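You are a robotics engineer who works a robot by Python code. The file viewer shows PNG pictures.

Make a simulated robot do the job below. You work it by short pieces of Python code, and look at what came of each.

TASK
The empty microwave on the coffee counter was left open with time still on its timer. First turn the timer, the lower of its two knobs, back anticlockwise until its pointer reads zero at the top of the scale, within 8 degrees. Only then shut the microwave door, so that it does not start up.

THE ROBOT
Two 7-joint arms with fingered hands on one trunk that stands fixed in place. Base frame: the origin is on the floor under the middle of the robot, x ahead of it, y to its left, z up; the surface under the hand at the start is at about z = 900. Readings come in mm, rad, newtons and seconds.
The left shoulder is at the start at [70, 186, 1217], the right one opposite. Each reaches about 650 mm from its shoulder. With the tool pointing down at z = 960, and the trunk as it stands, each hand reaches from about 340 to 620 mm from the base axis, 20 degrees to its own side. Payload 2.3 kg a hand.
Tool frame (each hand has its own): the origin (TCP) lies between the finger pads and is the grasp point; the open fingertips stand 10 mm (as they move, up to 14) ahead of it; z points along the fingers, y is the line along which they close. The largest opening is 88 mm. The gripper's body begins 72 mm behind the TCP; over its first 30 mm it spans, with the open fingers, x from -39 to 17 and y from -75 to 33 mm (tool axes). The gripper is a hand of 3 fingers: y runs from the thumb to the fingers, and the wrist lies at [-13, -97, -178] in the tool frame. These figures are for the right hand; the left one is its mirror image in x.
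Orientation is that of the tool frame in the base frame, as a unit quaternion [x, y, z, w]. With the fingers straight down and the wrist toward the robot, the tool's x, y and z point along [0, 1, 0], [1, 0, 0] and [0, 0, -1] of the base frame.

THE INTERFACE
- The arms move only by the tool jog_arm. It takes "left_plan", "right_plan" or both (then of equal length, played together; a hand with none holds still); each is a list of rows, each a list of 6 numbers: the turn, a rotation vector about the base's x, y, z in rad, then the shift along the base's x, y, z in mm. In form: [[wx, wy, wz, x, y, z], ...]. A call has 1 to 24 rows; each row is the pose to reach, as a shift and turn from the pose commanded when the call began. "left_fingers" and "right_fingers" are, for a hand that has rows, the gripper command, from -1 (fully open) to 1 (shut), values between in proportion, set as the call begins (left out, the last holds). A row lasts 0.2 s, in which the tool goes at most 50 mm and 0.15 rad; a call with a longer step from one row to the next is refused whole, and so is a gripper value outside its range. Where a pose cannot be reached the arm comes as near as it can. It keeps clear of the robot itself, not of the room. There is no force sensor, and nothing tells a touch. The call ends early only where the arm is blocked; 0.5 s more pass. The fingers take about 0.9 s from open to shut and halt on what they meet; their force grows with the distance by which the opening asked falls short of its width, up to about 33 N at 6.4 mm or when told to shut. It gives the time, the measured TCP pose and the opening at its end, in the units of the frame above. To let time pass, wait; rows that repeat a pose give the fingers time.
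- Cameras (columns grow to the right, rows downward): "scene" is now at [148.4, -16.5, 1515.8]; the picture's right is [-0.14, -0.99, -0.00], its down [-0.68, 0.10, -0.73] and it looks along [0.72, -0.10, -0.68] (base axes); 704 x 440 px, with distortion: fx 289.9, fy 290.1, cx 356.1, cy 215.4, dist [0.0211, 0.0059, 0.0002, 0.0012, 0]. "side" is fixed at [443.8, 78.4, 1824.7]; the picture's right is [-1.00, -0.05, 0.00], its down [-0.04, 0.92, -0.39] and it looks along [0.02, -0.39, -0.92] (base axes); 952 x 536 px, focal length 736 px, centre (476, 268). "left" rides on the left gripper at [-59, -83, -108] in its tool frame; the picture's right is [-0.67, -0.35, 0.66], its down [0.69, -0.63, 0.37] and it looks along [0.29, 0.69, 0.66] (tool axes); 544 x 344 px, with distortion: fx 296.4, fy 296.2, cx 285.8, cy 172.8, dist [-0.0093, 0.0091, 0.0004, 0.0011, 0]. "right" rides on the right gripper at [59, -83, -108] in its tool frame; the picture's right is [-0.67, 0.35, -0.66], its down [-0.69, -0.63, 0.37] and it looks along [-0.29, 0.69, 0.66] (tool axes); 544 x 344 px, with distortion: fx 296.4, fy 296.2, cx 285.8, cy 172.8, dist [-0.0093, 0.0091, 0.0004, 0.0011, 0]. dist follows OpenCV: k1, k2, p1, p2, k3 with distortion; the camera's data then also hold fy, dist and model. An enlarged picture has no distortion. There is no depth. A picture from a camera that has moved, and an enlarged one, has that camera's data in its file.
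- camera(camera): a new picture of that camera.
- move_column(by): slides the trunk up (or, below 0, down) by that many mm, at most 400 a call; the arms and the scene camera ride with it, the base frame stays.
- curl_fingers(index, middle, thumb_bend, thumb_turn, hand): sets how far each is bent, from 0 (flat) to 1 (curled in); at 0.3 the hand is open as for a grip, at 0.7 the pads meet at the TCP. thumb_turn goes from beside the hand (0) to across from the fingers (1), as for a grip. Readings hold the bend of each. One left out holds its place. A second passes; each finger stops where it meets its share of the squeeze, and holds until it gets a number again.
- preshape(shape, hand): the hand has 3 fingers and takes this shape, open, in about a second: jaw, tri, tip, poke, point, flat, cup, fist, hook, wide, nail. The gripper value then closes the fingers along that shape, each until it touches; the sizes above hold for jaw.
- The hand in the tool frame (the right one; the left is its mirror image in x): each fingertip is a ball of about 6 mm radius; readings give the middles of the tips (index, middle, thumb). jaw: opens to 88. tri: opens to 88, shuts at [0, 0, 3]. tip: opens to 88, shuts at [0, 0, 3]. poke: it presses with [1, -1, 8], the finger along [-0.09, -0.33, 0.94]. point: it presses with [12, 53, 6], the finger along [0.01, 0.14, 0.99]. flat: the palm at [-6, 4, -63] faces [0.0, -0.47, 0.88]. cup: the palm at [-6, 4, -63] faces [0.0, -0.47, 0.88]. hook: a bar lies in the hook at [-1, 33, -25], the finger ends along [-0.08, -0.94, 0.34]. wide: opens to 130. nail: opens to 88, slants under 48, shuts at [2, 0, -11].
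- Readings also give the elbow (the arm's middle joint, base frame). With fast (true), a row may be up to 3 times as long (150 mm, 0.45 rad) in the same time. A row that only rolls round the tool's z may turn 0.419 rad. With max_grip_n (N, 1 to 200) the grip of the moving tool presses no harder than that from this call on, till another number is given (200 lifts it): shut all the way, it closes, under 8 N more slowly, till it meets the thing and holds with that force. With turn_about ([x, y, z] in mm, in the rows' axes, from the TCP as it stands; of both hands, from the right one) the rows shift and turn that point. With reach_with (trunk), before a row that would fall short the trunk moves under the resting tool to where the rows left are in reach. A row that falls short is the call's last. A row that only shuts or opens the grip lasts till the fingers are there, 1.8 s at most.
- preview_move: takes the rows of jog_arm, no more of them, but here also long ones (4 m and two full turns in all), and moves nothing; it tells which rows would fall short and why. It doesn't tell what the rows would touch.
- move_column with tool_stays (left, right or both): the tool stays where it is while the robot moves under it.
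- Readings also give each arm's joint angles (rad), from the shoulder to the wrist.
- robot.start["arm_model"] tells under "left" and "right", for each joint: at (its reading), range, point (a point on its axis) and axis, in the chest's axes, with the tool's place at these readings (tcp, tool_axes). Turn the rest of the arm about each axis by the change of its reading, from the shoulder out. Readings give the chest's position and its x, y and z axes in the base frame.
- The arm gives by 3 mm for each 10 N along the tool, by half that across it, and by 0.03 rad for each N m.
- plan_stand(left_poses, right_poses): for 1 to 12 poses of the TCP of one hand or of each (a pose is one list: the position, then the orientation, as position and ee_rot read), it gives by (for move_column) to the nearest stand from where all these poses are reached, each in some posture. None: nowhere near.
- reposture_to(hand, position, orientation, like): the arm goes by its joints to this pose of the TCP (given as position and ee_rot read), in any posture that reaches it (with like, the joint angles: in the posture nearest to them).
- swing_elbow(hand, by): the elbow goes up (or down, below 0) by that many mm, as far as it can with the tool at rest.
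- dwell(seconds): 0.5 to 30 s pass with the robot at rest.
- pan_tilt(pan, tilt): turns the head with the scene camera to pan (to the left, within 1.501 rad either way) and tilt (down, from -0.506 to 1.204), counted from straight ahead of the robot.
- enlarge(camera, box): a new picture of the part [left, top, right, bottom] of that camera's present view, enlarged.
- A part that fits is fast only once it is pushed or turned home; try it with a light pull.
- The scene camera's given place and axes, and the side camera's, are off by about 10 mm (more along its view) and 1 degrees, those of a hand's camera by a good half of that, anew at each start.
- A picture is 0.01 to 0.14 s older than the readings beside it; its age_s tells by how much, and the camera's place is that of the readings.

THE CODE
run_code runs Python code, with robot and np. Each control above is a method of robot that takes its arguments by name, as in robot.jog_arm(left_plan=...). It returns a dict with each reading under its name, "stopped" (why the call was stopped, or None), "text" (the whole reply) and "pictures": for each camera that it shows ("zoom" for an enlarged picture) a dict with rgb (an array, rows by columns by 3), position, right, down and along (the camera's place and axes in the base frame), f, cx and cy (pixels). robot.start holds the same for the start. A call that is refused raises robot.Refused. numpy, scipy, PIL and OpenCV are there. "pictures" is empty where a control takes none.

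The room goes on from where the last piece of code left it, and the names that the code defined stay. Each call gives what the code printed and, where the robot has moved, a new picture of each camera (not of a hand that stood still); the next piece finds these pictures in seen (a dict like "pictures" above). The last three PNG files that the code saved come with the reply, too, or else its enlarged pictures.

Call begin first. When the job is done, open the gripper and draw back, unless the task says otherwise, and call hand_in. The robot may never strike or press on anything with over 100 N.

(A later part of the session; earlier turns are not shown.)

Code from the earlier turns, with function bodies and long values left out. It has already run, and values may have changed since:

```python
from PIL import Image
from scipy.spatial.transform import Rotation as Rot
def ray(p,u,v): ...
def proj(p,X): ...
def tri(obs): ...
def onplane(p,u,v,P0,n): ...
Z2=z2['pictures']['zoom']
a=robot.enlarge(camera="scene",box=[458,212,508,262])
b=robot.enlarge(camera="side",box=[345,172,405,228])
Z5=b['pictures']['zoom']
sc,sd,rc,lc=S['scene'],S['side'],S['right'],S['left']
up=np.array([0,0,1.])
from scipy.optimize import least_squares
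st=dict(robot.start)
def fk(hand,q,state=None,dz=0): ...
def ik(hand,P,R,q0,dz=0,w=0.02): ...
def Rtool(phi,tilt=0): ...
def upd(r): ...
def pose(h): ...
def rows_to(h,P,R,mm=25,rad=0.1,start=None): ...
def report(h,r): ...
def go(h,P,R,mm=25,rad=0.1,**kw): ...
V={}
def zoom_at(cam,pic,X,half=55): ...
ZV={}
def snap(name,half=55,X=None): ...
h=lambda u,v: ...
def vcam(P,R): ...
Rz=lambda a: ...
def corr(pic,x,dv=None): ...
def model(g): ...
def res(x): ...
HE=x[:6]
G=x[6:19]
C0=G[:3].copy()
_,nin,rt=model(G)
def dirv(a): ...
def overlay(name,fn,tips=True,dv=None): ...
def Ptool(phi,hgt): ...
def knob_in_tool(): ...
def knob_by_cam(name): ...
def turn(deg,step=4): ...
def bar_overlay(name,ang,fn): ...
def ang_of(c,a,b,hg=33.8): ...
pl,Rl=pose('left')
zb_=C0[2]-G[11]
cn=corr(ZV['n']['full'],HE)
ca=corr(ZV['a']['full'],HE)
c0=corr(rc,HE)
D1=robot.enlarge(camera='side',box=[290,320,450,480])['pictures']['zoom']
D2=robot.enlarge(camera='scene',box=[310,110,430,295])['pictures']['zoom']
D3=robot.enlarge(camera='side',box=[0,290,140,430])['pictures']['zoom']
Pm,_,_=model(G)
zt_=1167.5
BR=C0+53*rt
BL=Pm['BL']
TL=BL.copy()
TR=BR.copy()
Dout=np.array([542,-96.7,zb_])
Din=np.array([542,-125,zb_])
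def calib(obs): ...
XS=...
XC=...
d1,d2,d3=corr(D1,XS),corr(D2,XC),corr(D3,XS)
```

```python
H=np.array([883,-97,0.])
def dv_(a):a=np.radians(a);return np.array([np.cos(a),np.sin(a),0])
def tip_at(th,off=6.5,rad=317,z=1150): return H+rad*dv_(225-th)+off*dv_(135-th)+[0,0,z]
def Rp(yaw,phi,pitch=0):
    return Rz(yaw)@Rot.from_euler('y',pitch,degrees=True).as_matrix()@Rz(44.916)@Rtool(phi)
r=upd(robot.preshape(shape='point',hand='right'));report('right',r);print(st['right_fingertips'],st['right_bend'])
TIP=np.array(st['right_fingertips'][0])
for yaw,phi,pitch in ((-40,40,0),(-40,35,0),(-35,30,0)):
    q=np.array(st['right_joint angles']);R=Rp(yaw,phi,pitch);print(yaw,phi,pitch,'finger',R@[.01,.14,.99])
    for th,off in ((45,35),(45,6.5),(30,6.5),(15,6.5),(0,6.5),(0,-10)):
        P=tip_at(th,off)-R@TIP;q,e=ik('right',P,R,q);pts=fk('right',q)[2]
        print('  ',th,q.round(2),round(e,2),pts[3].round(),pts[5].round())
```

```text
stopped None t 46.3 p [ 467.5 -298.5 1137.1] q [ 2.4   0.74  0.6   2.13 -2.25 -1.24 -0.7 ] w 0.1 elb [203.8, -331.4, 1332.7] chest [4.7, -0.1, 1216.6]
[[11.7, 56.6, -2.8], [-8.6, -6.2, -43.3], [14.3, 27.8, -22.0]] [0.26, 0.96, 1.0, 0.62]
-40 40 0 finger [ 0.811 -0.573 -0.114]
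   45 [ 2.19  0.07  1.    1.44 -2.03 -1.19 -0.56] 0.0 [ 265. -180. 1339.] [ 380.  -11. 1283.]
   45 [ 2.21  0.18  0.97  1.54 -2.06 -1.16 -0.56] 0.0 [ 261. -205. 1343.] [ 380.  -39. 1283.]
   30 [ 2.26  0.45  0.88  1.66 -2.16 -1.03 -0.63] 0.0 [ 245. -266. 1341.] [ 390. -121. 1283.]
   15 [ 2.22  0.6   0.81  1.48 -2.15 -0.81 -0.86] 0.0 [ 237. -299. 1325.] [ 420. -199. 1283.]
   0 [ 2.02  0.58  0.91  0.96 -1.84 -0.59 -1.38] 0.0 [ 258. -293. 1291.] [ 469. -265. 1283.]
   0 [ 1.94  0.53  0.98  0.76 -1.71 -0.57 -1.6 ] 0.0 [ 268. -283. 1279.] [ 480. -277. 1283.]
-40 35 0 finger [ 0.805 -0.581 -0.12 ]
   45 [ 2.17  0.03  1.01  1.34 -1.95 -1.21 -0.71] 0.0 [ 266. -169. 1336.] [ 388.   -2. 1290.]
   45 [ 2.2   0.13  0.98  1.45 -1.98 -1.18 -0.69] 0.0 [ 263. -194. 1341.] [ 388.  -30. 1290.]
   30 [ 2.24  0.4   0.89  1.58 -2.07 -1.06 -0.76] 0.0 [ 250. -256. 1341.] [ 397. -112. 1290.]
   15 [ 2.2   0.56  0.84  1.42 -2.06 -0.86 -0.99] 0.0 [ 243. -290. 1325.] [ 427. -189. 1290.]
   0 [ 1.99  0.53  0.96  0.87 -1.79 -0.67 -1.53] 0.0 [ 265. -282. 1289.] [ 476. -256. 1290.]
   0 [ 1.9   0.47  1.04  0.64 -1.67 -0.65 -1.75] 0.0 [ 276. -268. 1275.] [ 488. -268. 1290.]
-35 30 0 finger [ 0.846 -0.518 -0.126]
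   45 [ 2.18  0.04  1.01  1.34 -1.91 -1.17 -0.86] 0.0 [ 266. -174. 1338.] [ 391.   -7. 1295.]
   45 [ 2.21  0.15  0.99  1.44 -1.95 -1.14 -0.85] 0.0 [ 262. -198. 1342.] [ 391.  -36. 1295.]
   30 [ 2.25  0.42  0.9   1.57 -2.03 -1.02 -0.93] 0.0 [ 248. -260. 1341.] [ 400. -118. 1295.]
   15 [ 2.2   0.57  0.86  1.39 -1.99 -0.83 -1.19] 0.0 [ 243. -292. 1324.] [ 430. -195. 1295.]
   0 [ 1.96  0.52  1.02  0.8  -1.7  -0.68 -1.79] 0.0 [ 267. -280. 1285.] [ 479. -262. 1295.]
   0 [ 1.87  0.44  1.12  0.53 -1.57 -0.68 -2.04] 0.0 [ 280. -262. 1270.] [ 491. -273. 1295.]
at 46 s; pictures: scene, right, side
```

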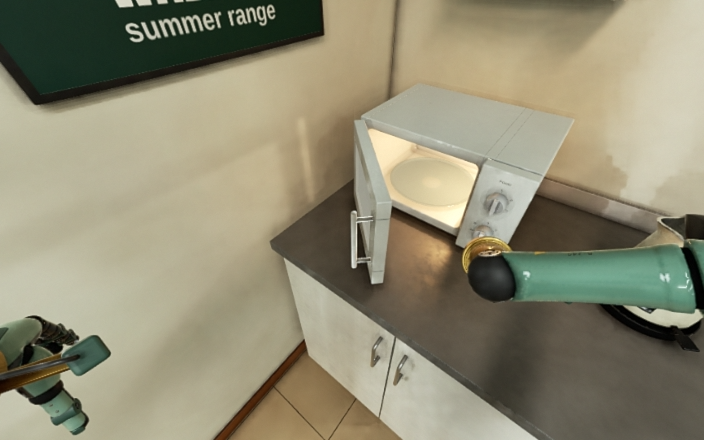

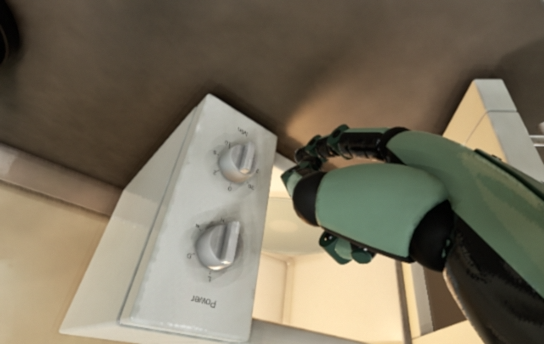

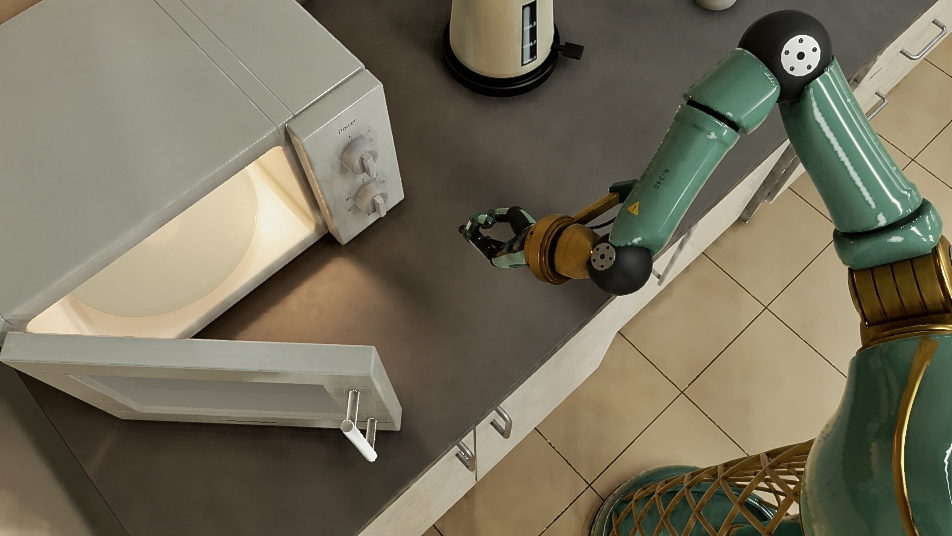

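```python
upd(robot.dwell(seconds=0.7));print(st['right_fingertips'],st['right_bend'])
TIP=np.array(st['right_fingertips'][0])
Rs=Rp(-48,32);Re=Rp(-42,42)
def tipnow():
    p,R=pose('right');return p+R@np.array(st['right_fingertips'][0])
print('tip',tipnow())
W1=np.array([470,-200,1215.]);W2=np.array([520,-50,1215.])
q=np.array(st['right_joint angles'])
for W in (W1,W2,tip_at(45,30)):
    q,e=ik('right',W-Rs@TIP,Rs,q);pts=fk('right',q)[2];print(q.round(2),round(e,2),pts[3].round(),pts[5].round())
go('right',W1-Rs@TIP,Rs)
print(robot.preview_move(right_plan=rows_to('right',W2-Rs@TIP,Rs))['text'])
```

```text
[[10.6, 51.7, -0.1], [-8.2, -6.0, -47.9], [15.0, 25.5, -21.6]] [0.29, 1.0, 0.98, 0.87]
tip [ 472.932 -293.232 1084.859]
[ 2.6   0.52  0.94  1.96 -1.81 -1.39 -0.73] 0.0 [ 189. -280. 1389.] [ 307. -107. 1353.]
[ 2.34 -0.13  1.08  1.2  -1.68 -1.44 -0.82] 0.0 [ 240. -134. 1365.] [ 357.   43. 1353.]
[ 2.13 -0.13  0.95  1.1  -1.81 -1.29 -0.77] 0.0 [ 267. -134. 1325.] [ 403.   26. 1288.]
stopped None t 49.5 p [ 457.3 -212.6 1263.2] q [ 2.64  0.51  0.91  1.98 -1.8  -1.36 -0.72] w 80.6 elb [181.0, -283.0, 1392.2] chest [3.2, 1.7, 1218.2]
  err [ 0.913 -0.209 -1.261] [-0.261 -0.051  0.427]
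every row is in reach
right fingertips at the last pose, as now bent (base frame): [[519.0, -52.0, 1215.0], [476.0, -27.0, 1274.0], [492.0, -47.0, 1235.0]]
at 50 s; pictures: scene, right, side
```

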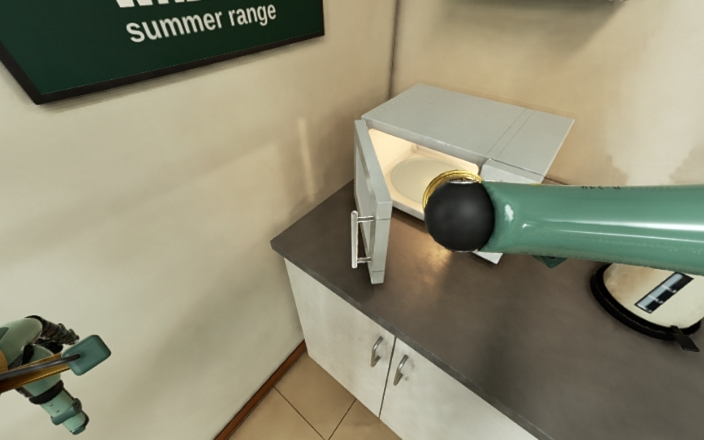

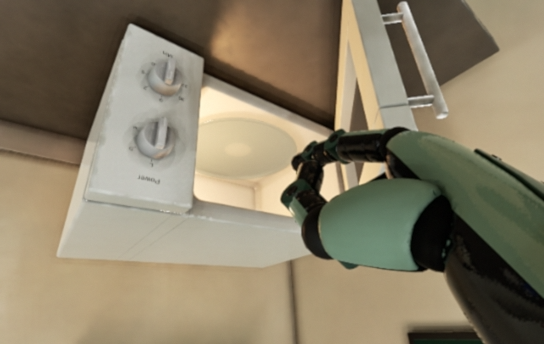

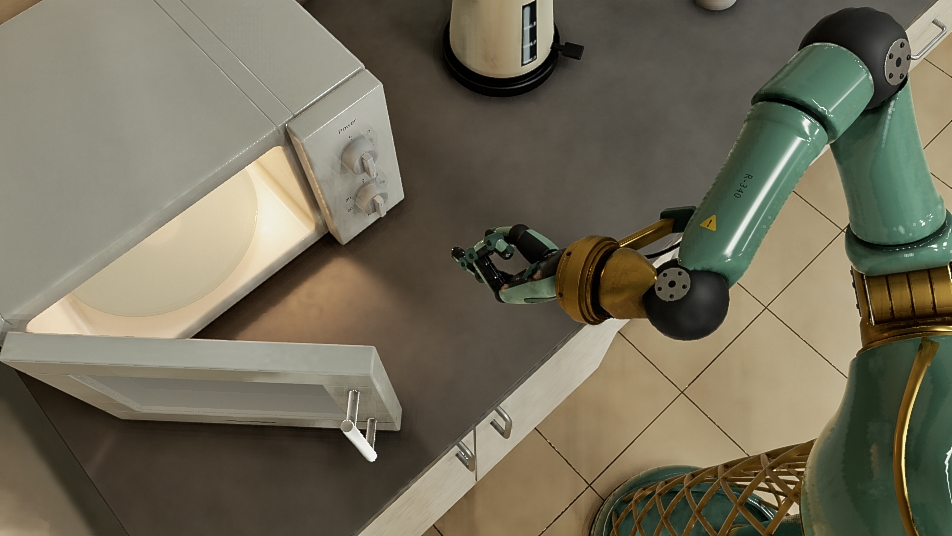

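```python
W2=np.array([535,-58,1210.])
go('right',W2-Rs@TIP,Rs,mm=20)
go('right',tip_at(45,26,z=1153)-Rs@TIP,Rs,mm=10)
print('tip',tipnow(),st['right_fingertips'],st['right_bend'])
z=robot.enlarge(camera='side',box=[290,320,470,480]);Image.fromarray(z['pictures']['zoom']['rgb']).save('s.png')
snap('o',100,tipnow())
```

```text
stopped None t 51.7 p [ 521.1  -74.1 1258.5] q [ 2.33 -0.1   1.03  1.2  -1.68 -1.39 -0.82] w 80.6 elb [240.3, -141.8, 1366.0] chest [5.2, 3.8, 1217.5]
  err [-0.287 -3.709 -0.961] [0.018 0.247 0.042]
stopped None t 54.0 p [ 551.7  -82.2 1204.1] q [ 2.17 -0.12  0.94  1.14 -1.78 -1.29 -0.76] w 80.6 elb [262.2, -143.5, 1336.1] chest [5.2, 2.0, 1217.1]
  err [-0.687  1.191  1.639] [-0.031  0.312  0.122]
tip [ 565.016  -69.806 1154.559] [[10.6, 51.7, -0.1], [-8.2, -6.0, -47.9], [15.0, 25.5, -21.6]] [0.29, 1.0, 0.98, 0.87]
at 54 s; pictures: scene, right, side, s.png, z_o.png
```

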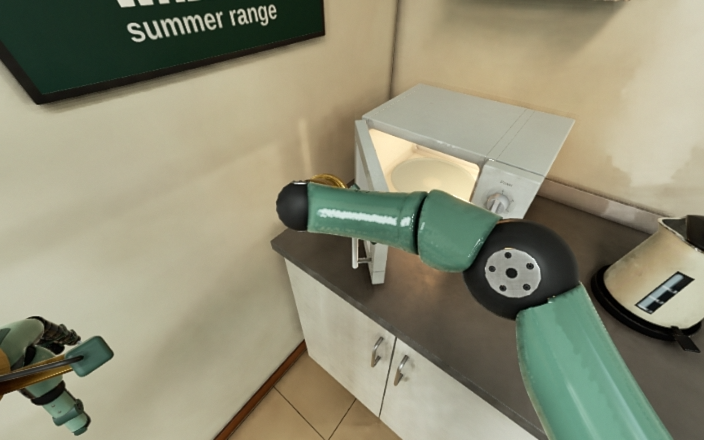

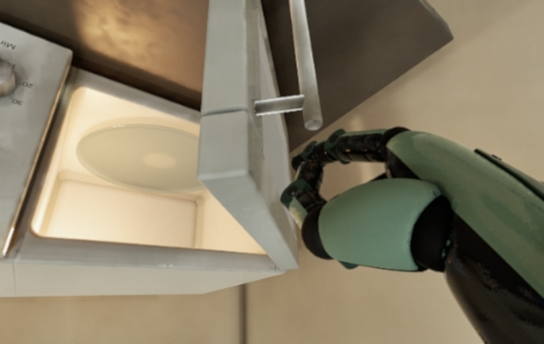

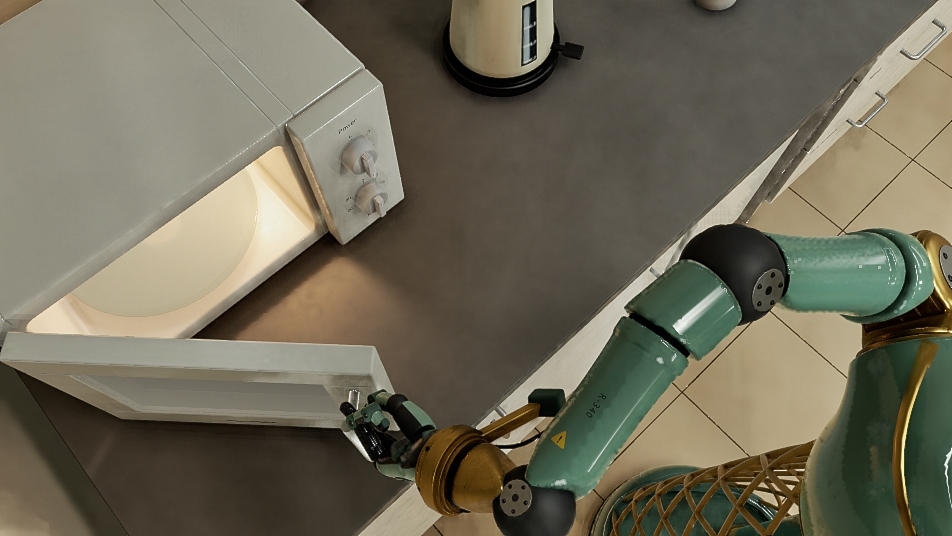

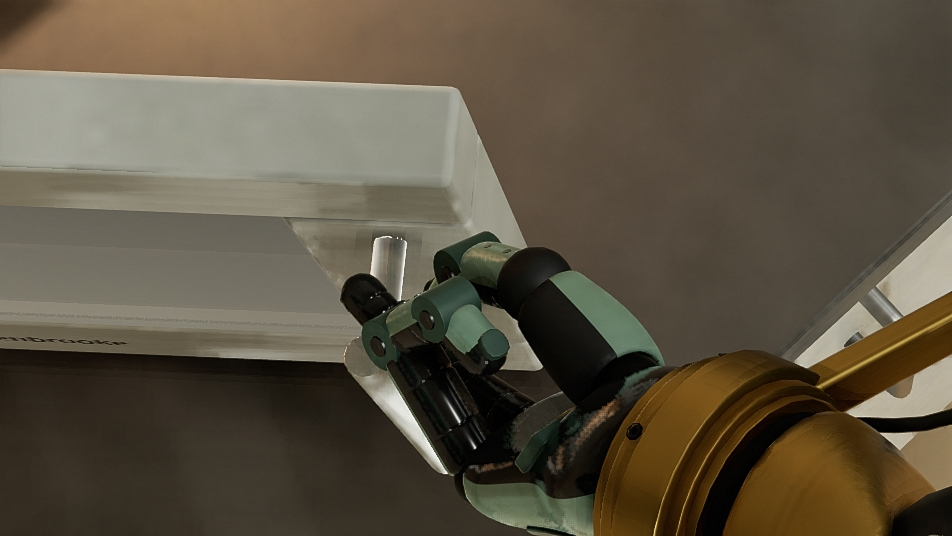

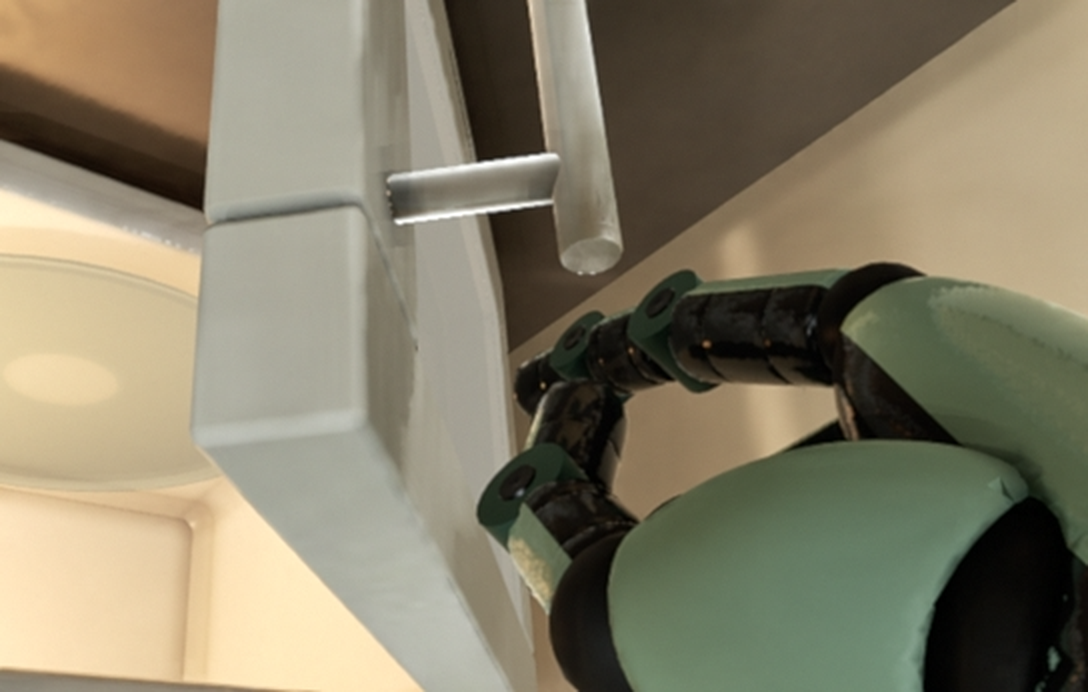

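```python
def Rth(th):
    f=np.clip((45-th)/45,0,1);return Rp(-48+6*f,32+10*f)
def push(path,**kw):
    p0,R0=pose('right');rows=[]
    for th,off in path:
        R=Rth(th);P=tip_at(th,off,z=1151)-R@TIP
        rows.append([*Rot.from_matrix(R@R0.T).as_rotvec(),*(P-p0)])
    r=upd(robot.jog_arm(right_plan=rows,**kw));report('right',r)
    t=tipnow();print('tip',t,'target',tip_at(*path[-1],z=1151),'off closed plane',(C0-t)@nin,st['right_fingertips'][0],st['right_bend'])
push([(45,21),(45,15),(45,11),(45,7),(44.2,6.5)]+[(th,6.5) for th in np.linspace(43,21,18)])
```

```text
stopped None t 59.7 p [ 576.2 -235.6 1198.6] q [ 2.28  0.42  0.75  1.53 -2.07 -0.97 -0.69] w 80.6 elb [244.5, -264.1, 1345.5] chest [5.8, 0.9, 1218.0]
tip [ 592.844 -219.659 1149.375] target [ 590.762 -219.997 1151.   ] off closed plane 117.47885049144432 [11.6, 53.1, 0.3] [0.29, 1.0, 0.98, 0.87]
at 60 s; pictures: scene, right, side
```

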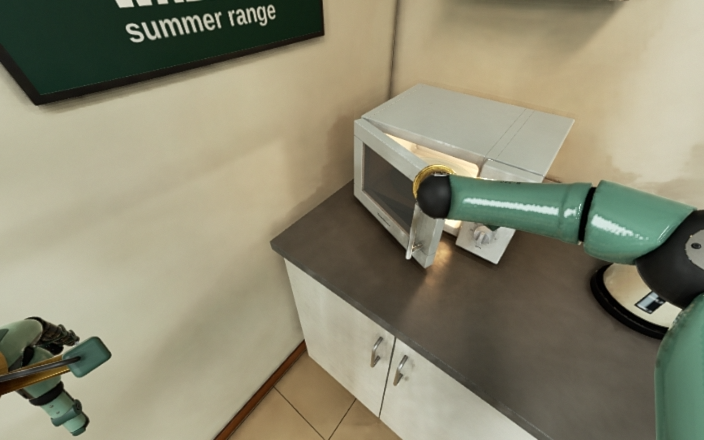

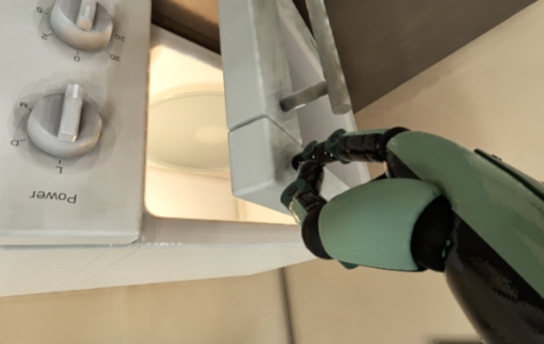

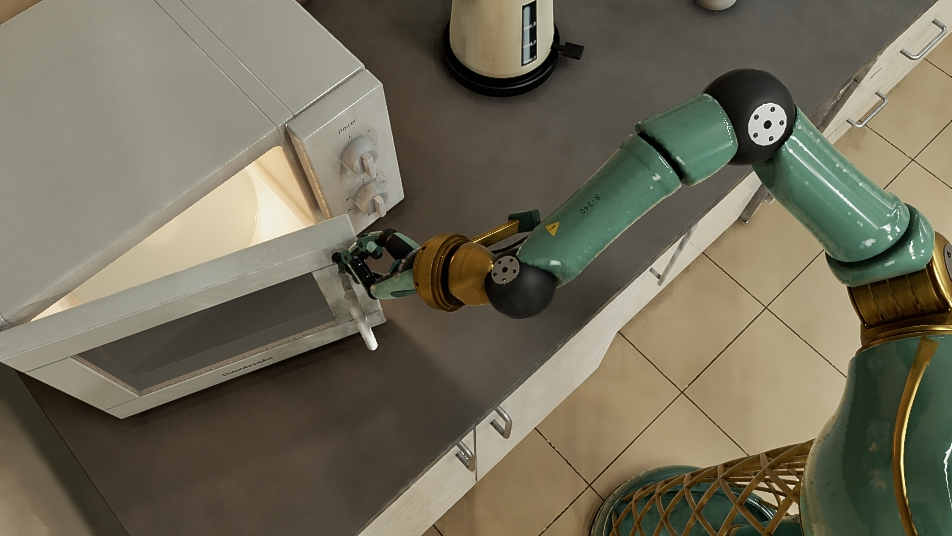

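```python
push([(th,6.5) for th in np.linspace(20,2,19)])
def sidez():
    z=robot.enlarge(camera='side',box=[220,80,420,270])['pictures']['zoom'];Image.fromarray(z['rgb']).save('s.png');return z
zs=sidez()
```

```text
stopped None t 64.5 p [ 628.1 -327.5 1196.2] q [ 2.14  0.56  0.72  1.15 -1.98 -0.6  -1.03] w 80.6 elb [248.5, -295.9, 1311.5] chest [5.9, 1.6, 1217.8]
tip [ 646.246 -307.983 1148.829] target [ 646.728 -308.44  1151.   ] off closed plane 17.29926748296677 [11.6, 53.1, 0.3] [0.29, 1.0, 0.98, 0.87]
at 64 s; pictures: scene, right, side, s.png
```

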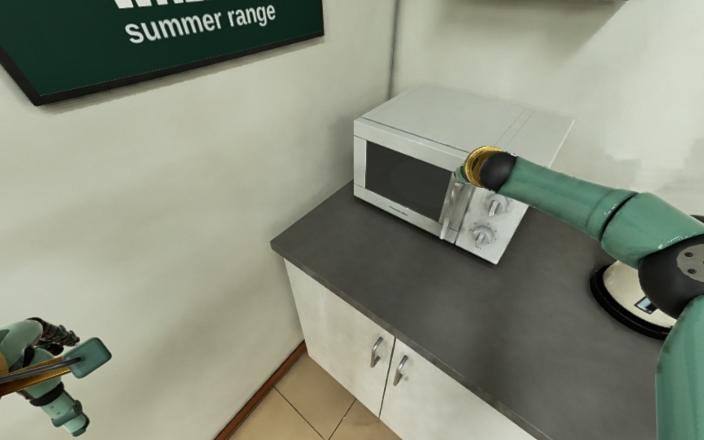

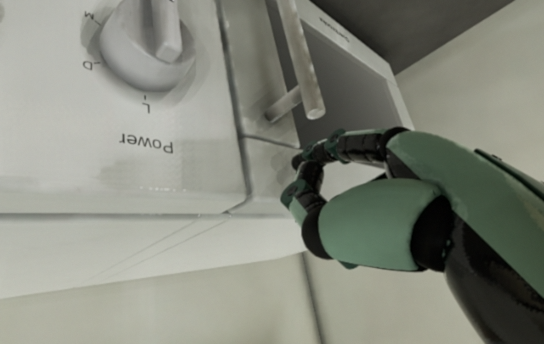

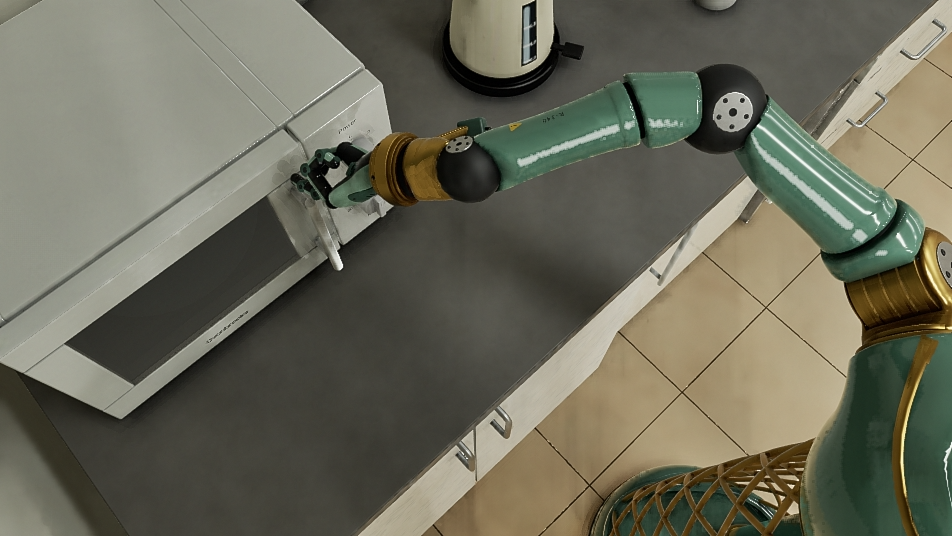

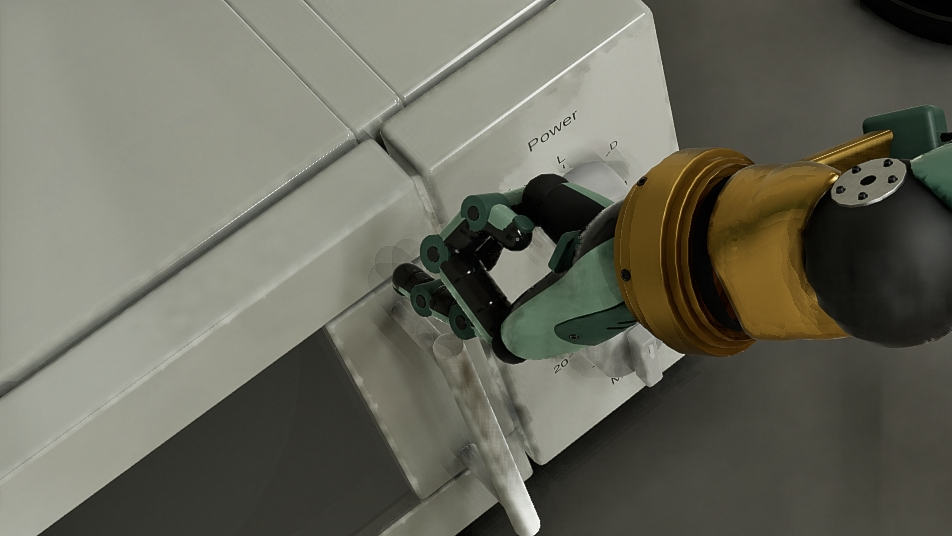

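```python
push([(1.4,6.5),(0.8,6.5),(0.4,6.5),(0,6.5),(0,5),(0,3.5),(0,3.5)])
zs2=sidez()
```

```text
stopped None t 66.0 p [ 638.4 -338.  1195.9] q [ 2.09  0.55  0.73  1.03 -1.88 -0.54 -1.15] w 80.6 elb [256.0, -291.9, 1304.0] chest [5.3, 0.5, 1217.8]
tip [ 656.718 -318.035 1148.782] target [ 656.372 -318.678 1151.   ] off closed plane 2.786408678025307 [11.6, 53.1, 0.3] [0.29, 1.0, 0.98, 0.87]
at 66 s; pictures: scene, right, side, s.png
```

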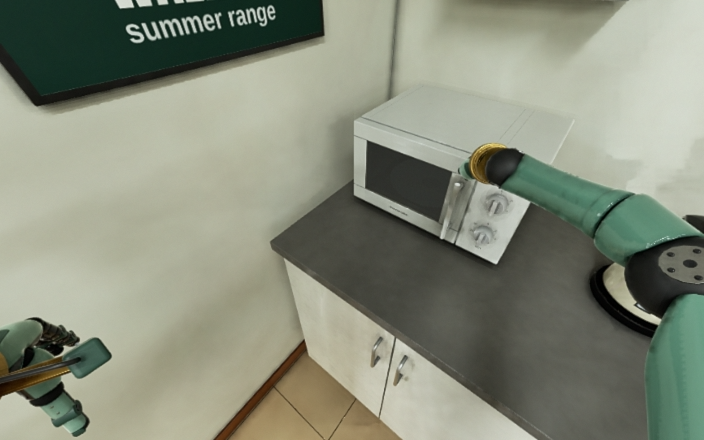

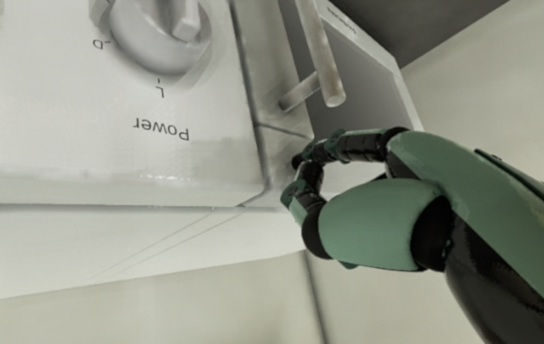

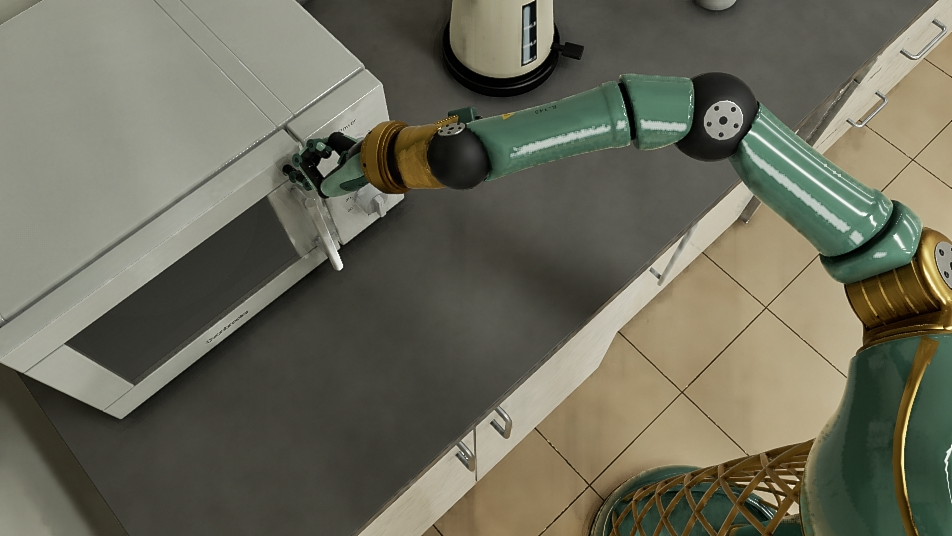

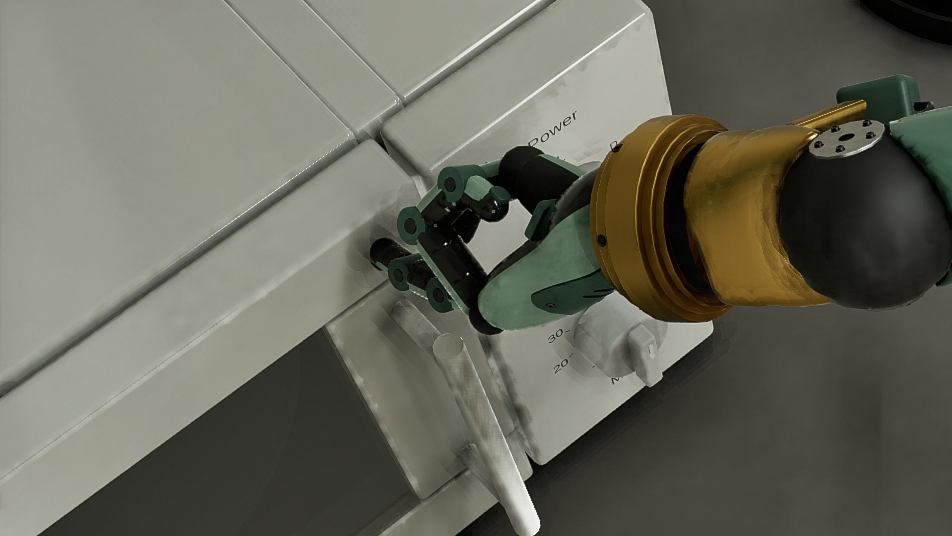

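```python
r=upd(robot.jog_arm(right_plan=[[0,0,0,*(-nin*12*i+up*2*i)] for i in range(1,7)]));report('right',r)
go('right',np.array([440,-330,1150.]),Rtool(35),mm=20)
r=upd(robot.preshape(shape='jaw',hand='right'))
r=upd(robot.jog_arm(right_plan=[[0]*6]*3,right_fingers=-1));report('right',r)
upd(robot.dwell(seconds=3))
snap('p',40,C0-15*nin);bar_overlay('p',0,'o_p.png')
zs3=sidez()
z=robot.enlarge(camera='scene',box=[340,75,590,280])['pictures']['zoom'];Image.fromarray(z['rgb']).save('sc.png')
```

```text
stopped None t 68.1 p [ 586.6 -287.9 1208.8] q [ 2.3   0.61  0.72  1.52 -2.15 -0.79 -0.77] w 80.6 elb [226.9, -305.2, 1334.2] chest [5.5, 0.1, 1217.4]
stopped None t 70.4 p [ 441.3 -331.1 1149.9] q [ 2.64  1.11  0.44  2.34 -2.49 -1.18 -0.65] w 80.6 elb [139.2, -388.8, 1303.4] chest [3.2, -0.2, 1217.3]
  err [ 1.3 -1.1 -0.1] [ 0.248 -0.323  0.224]
stopped None t 72.1 p [ 441.2 -331.  1150.1] q [ 2.64  1.11  0.44  2.34 -2.49 -1.18 -0.65] w 80.8 elb [139.2, -388.8, 1303.4] chest [3.3, -0.1, 1217.3]
at 77 s; pictures: scene, right, side, o_p.png, s.png, sc.png
```

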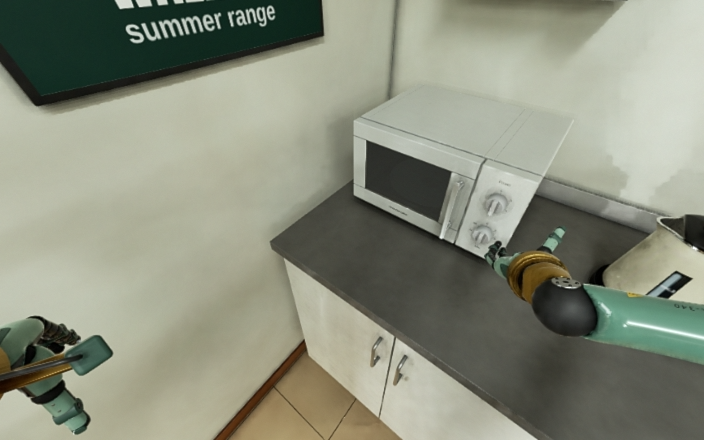

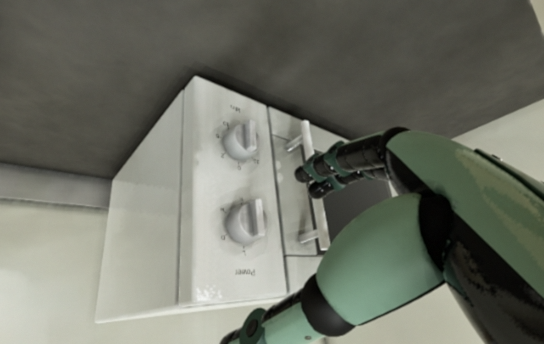

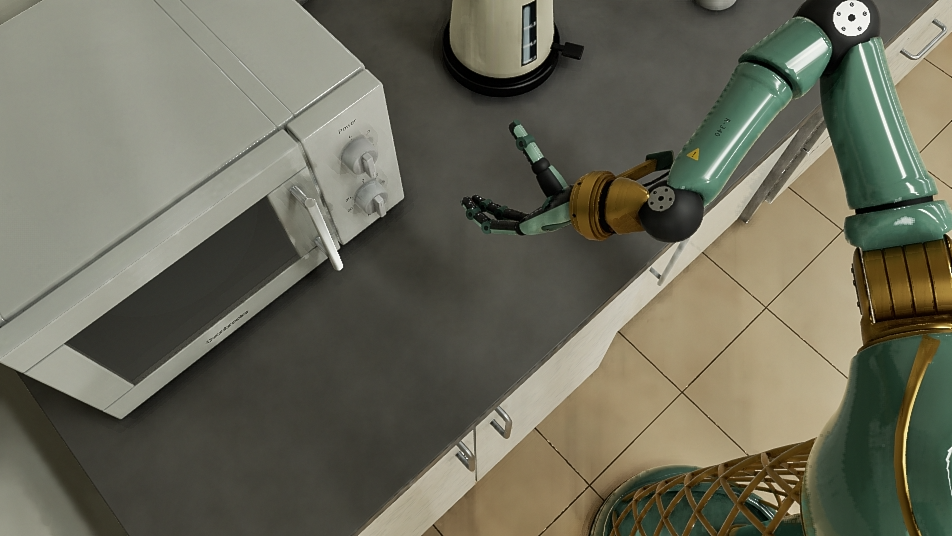

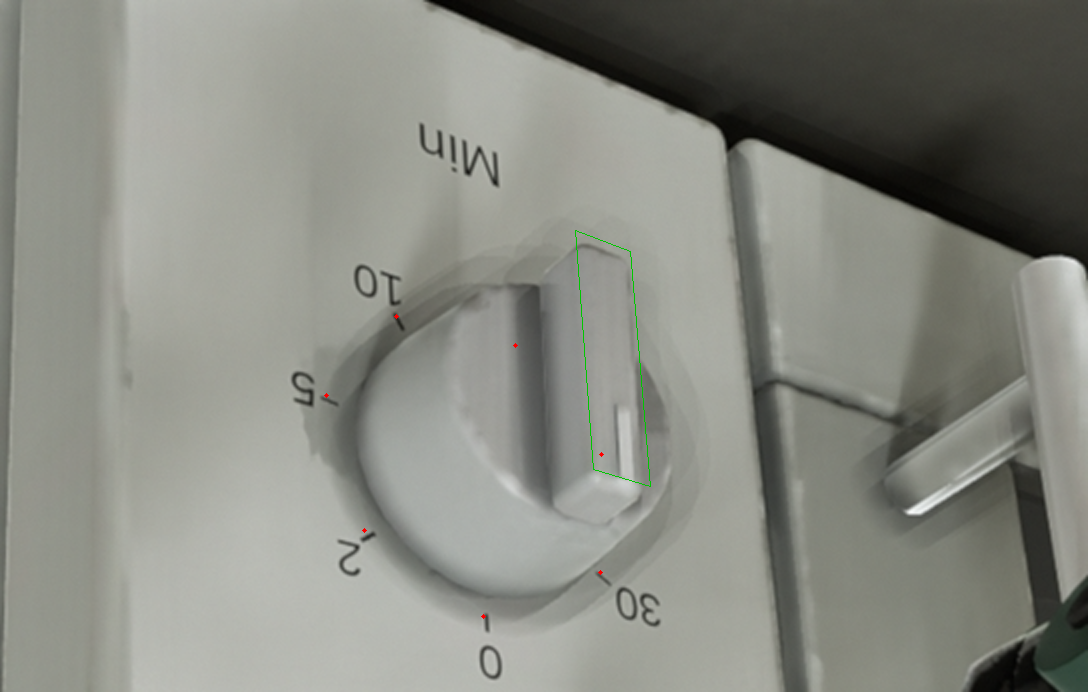

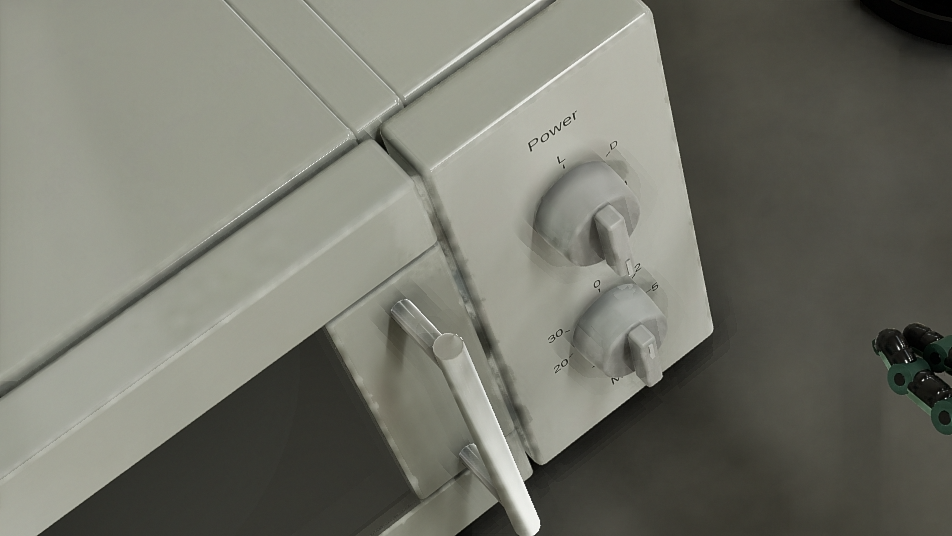

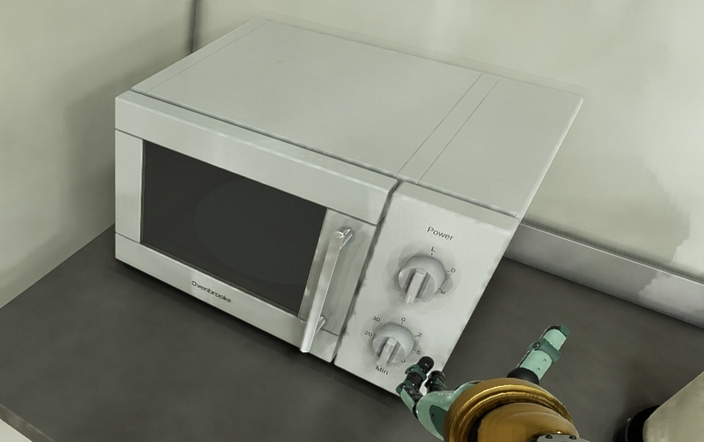

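Request:
hand_in()

```text
Handed in.
```

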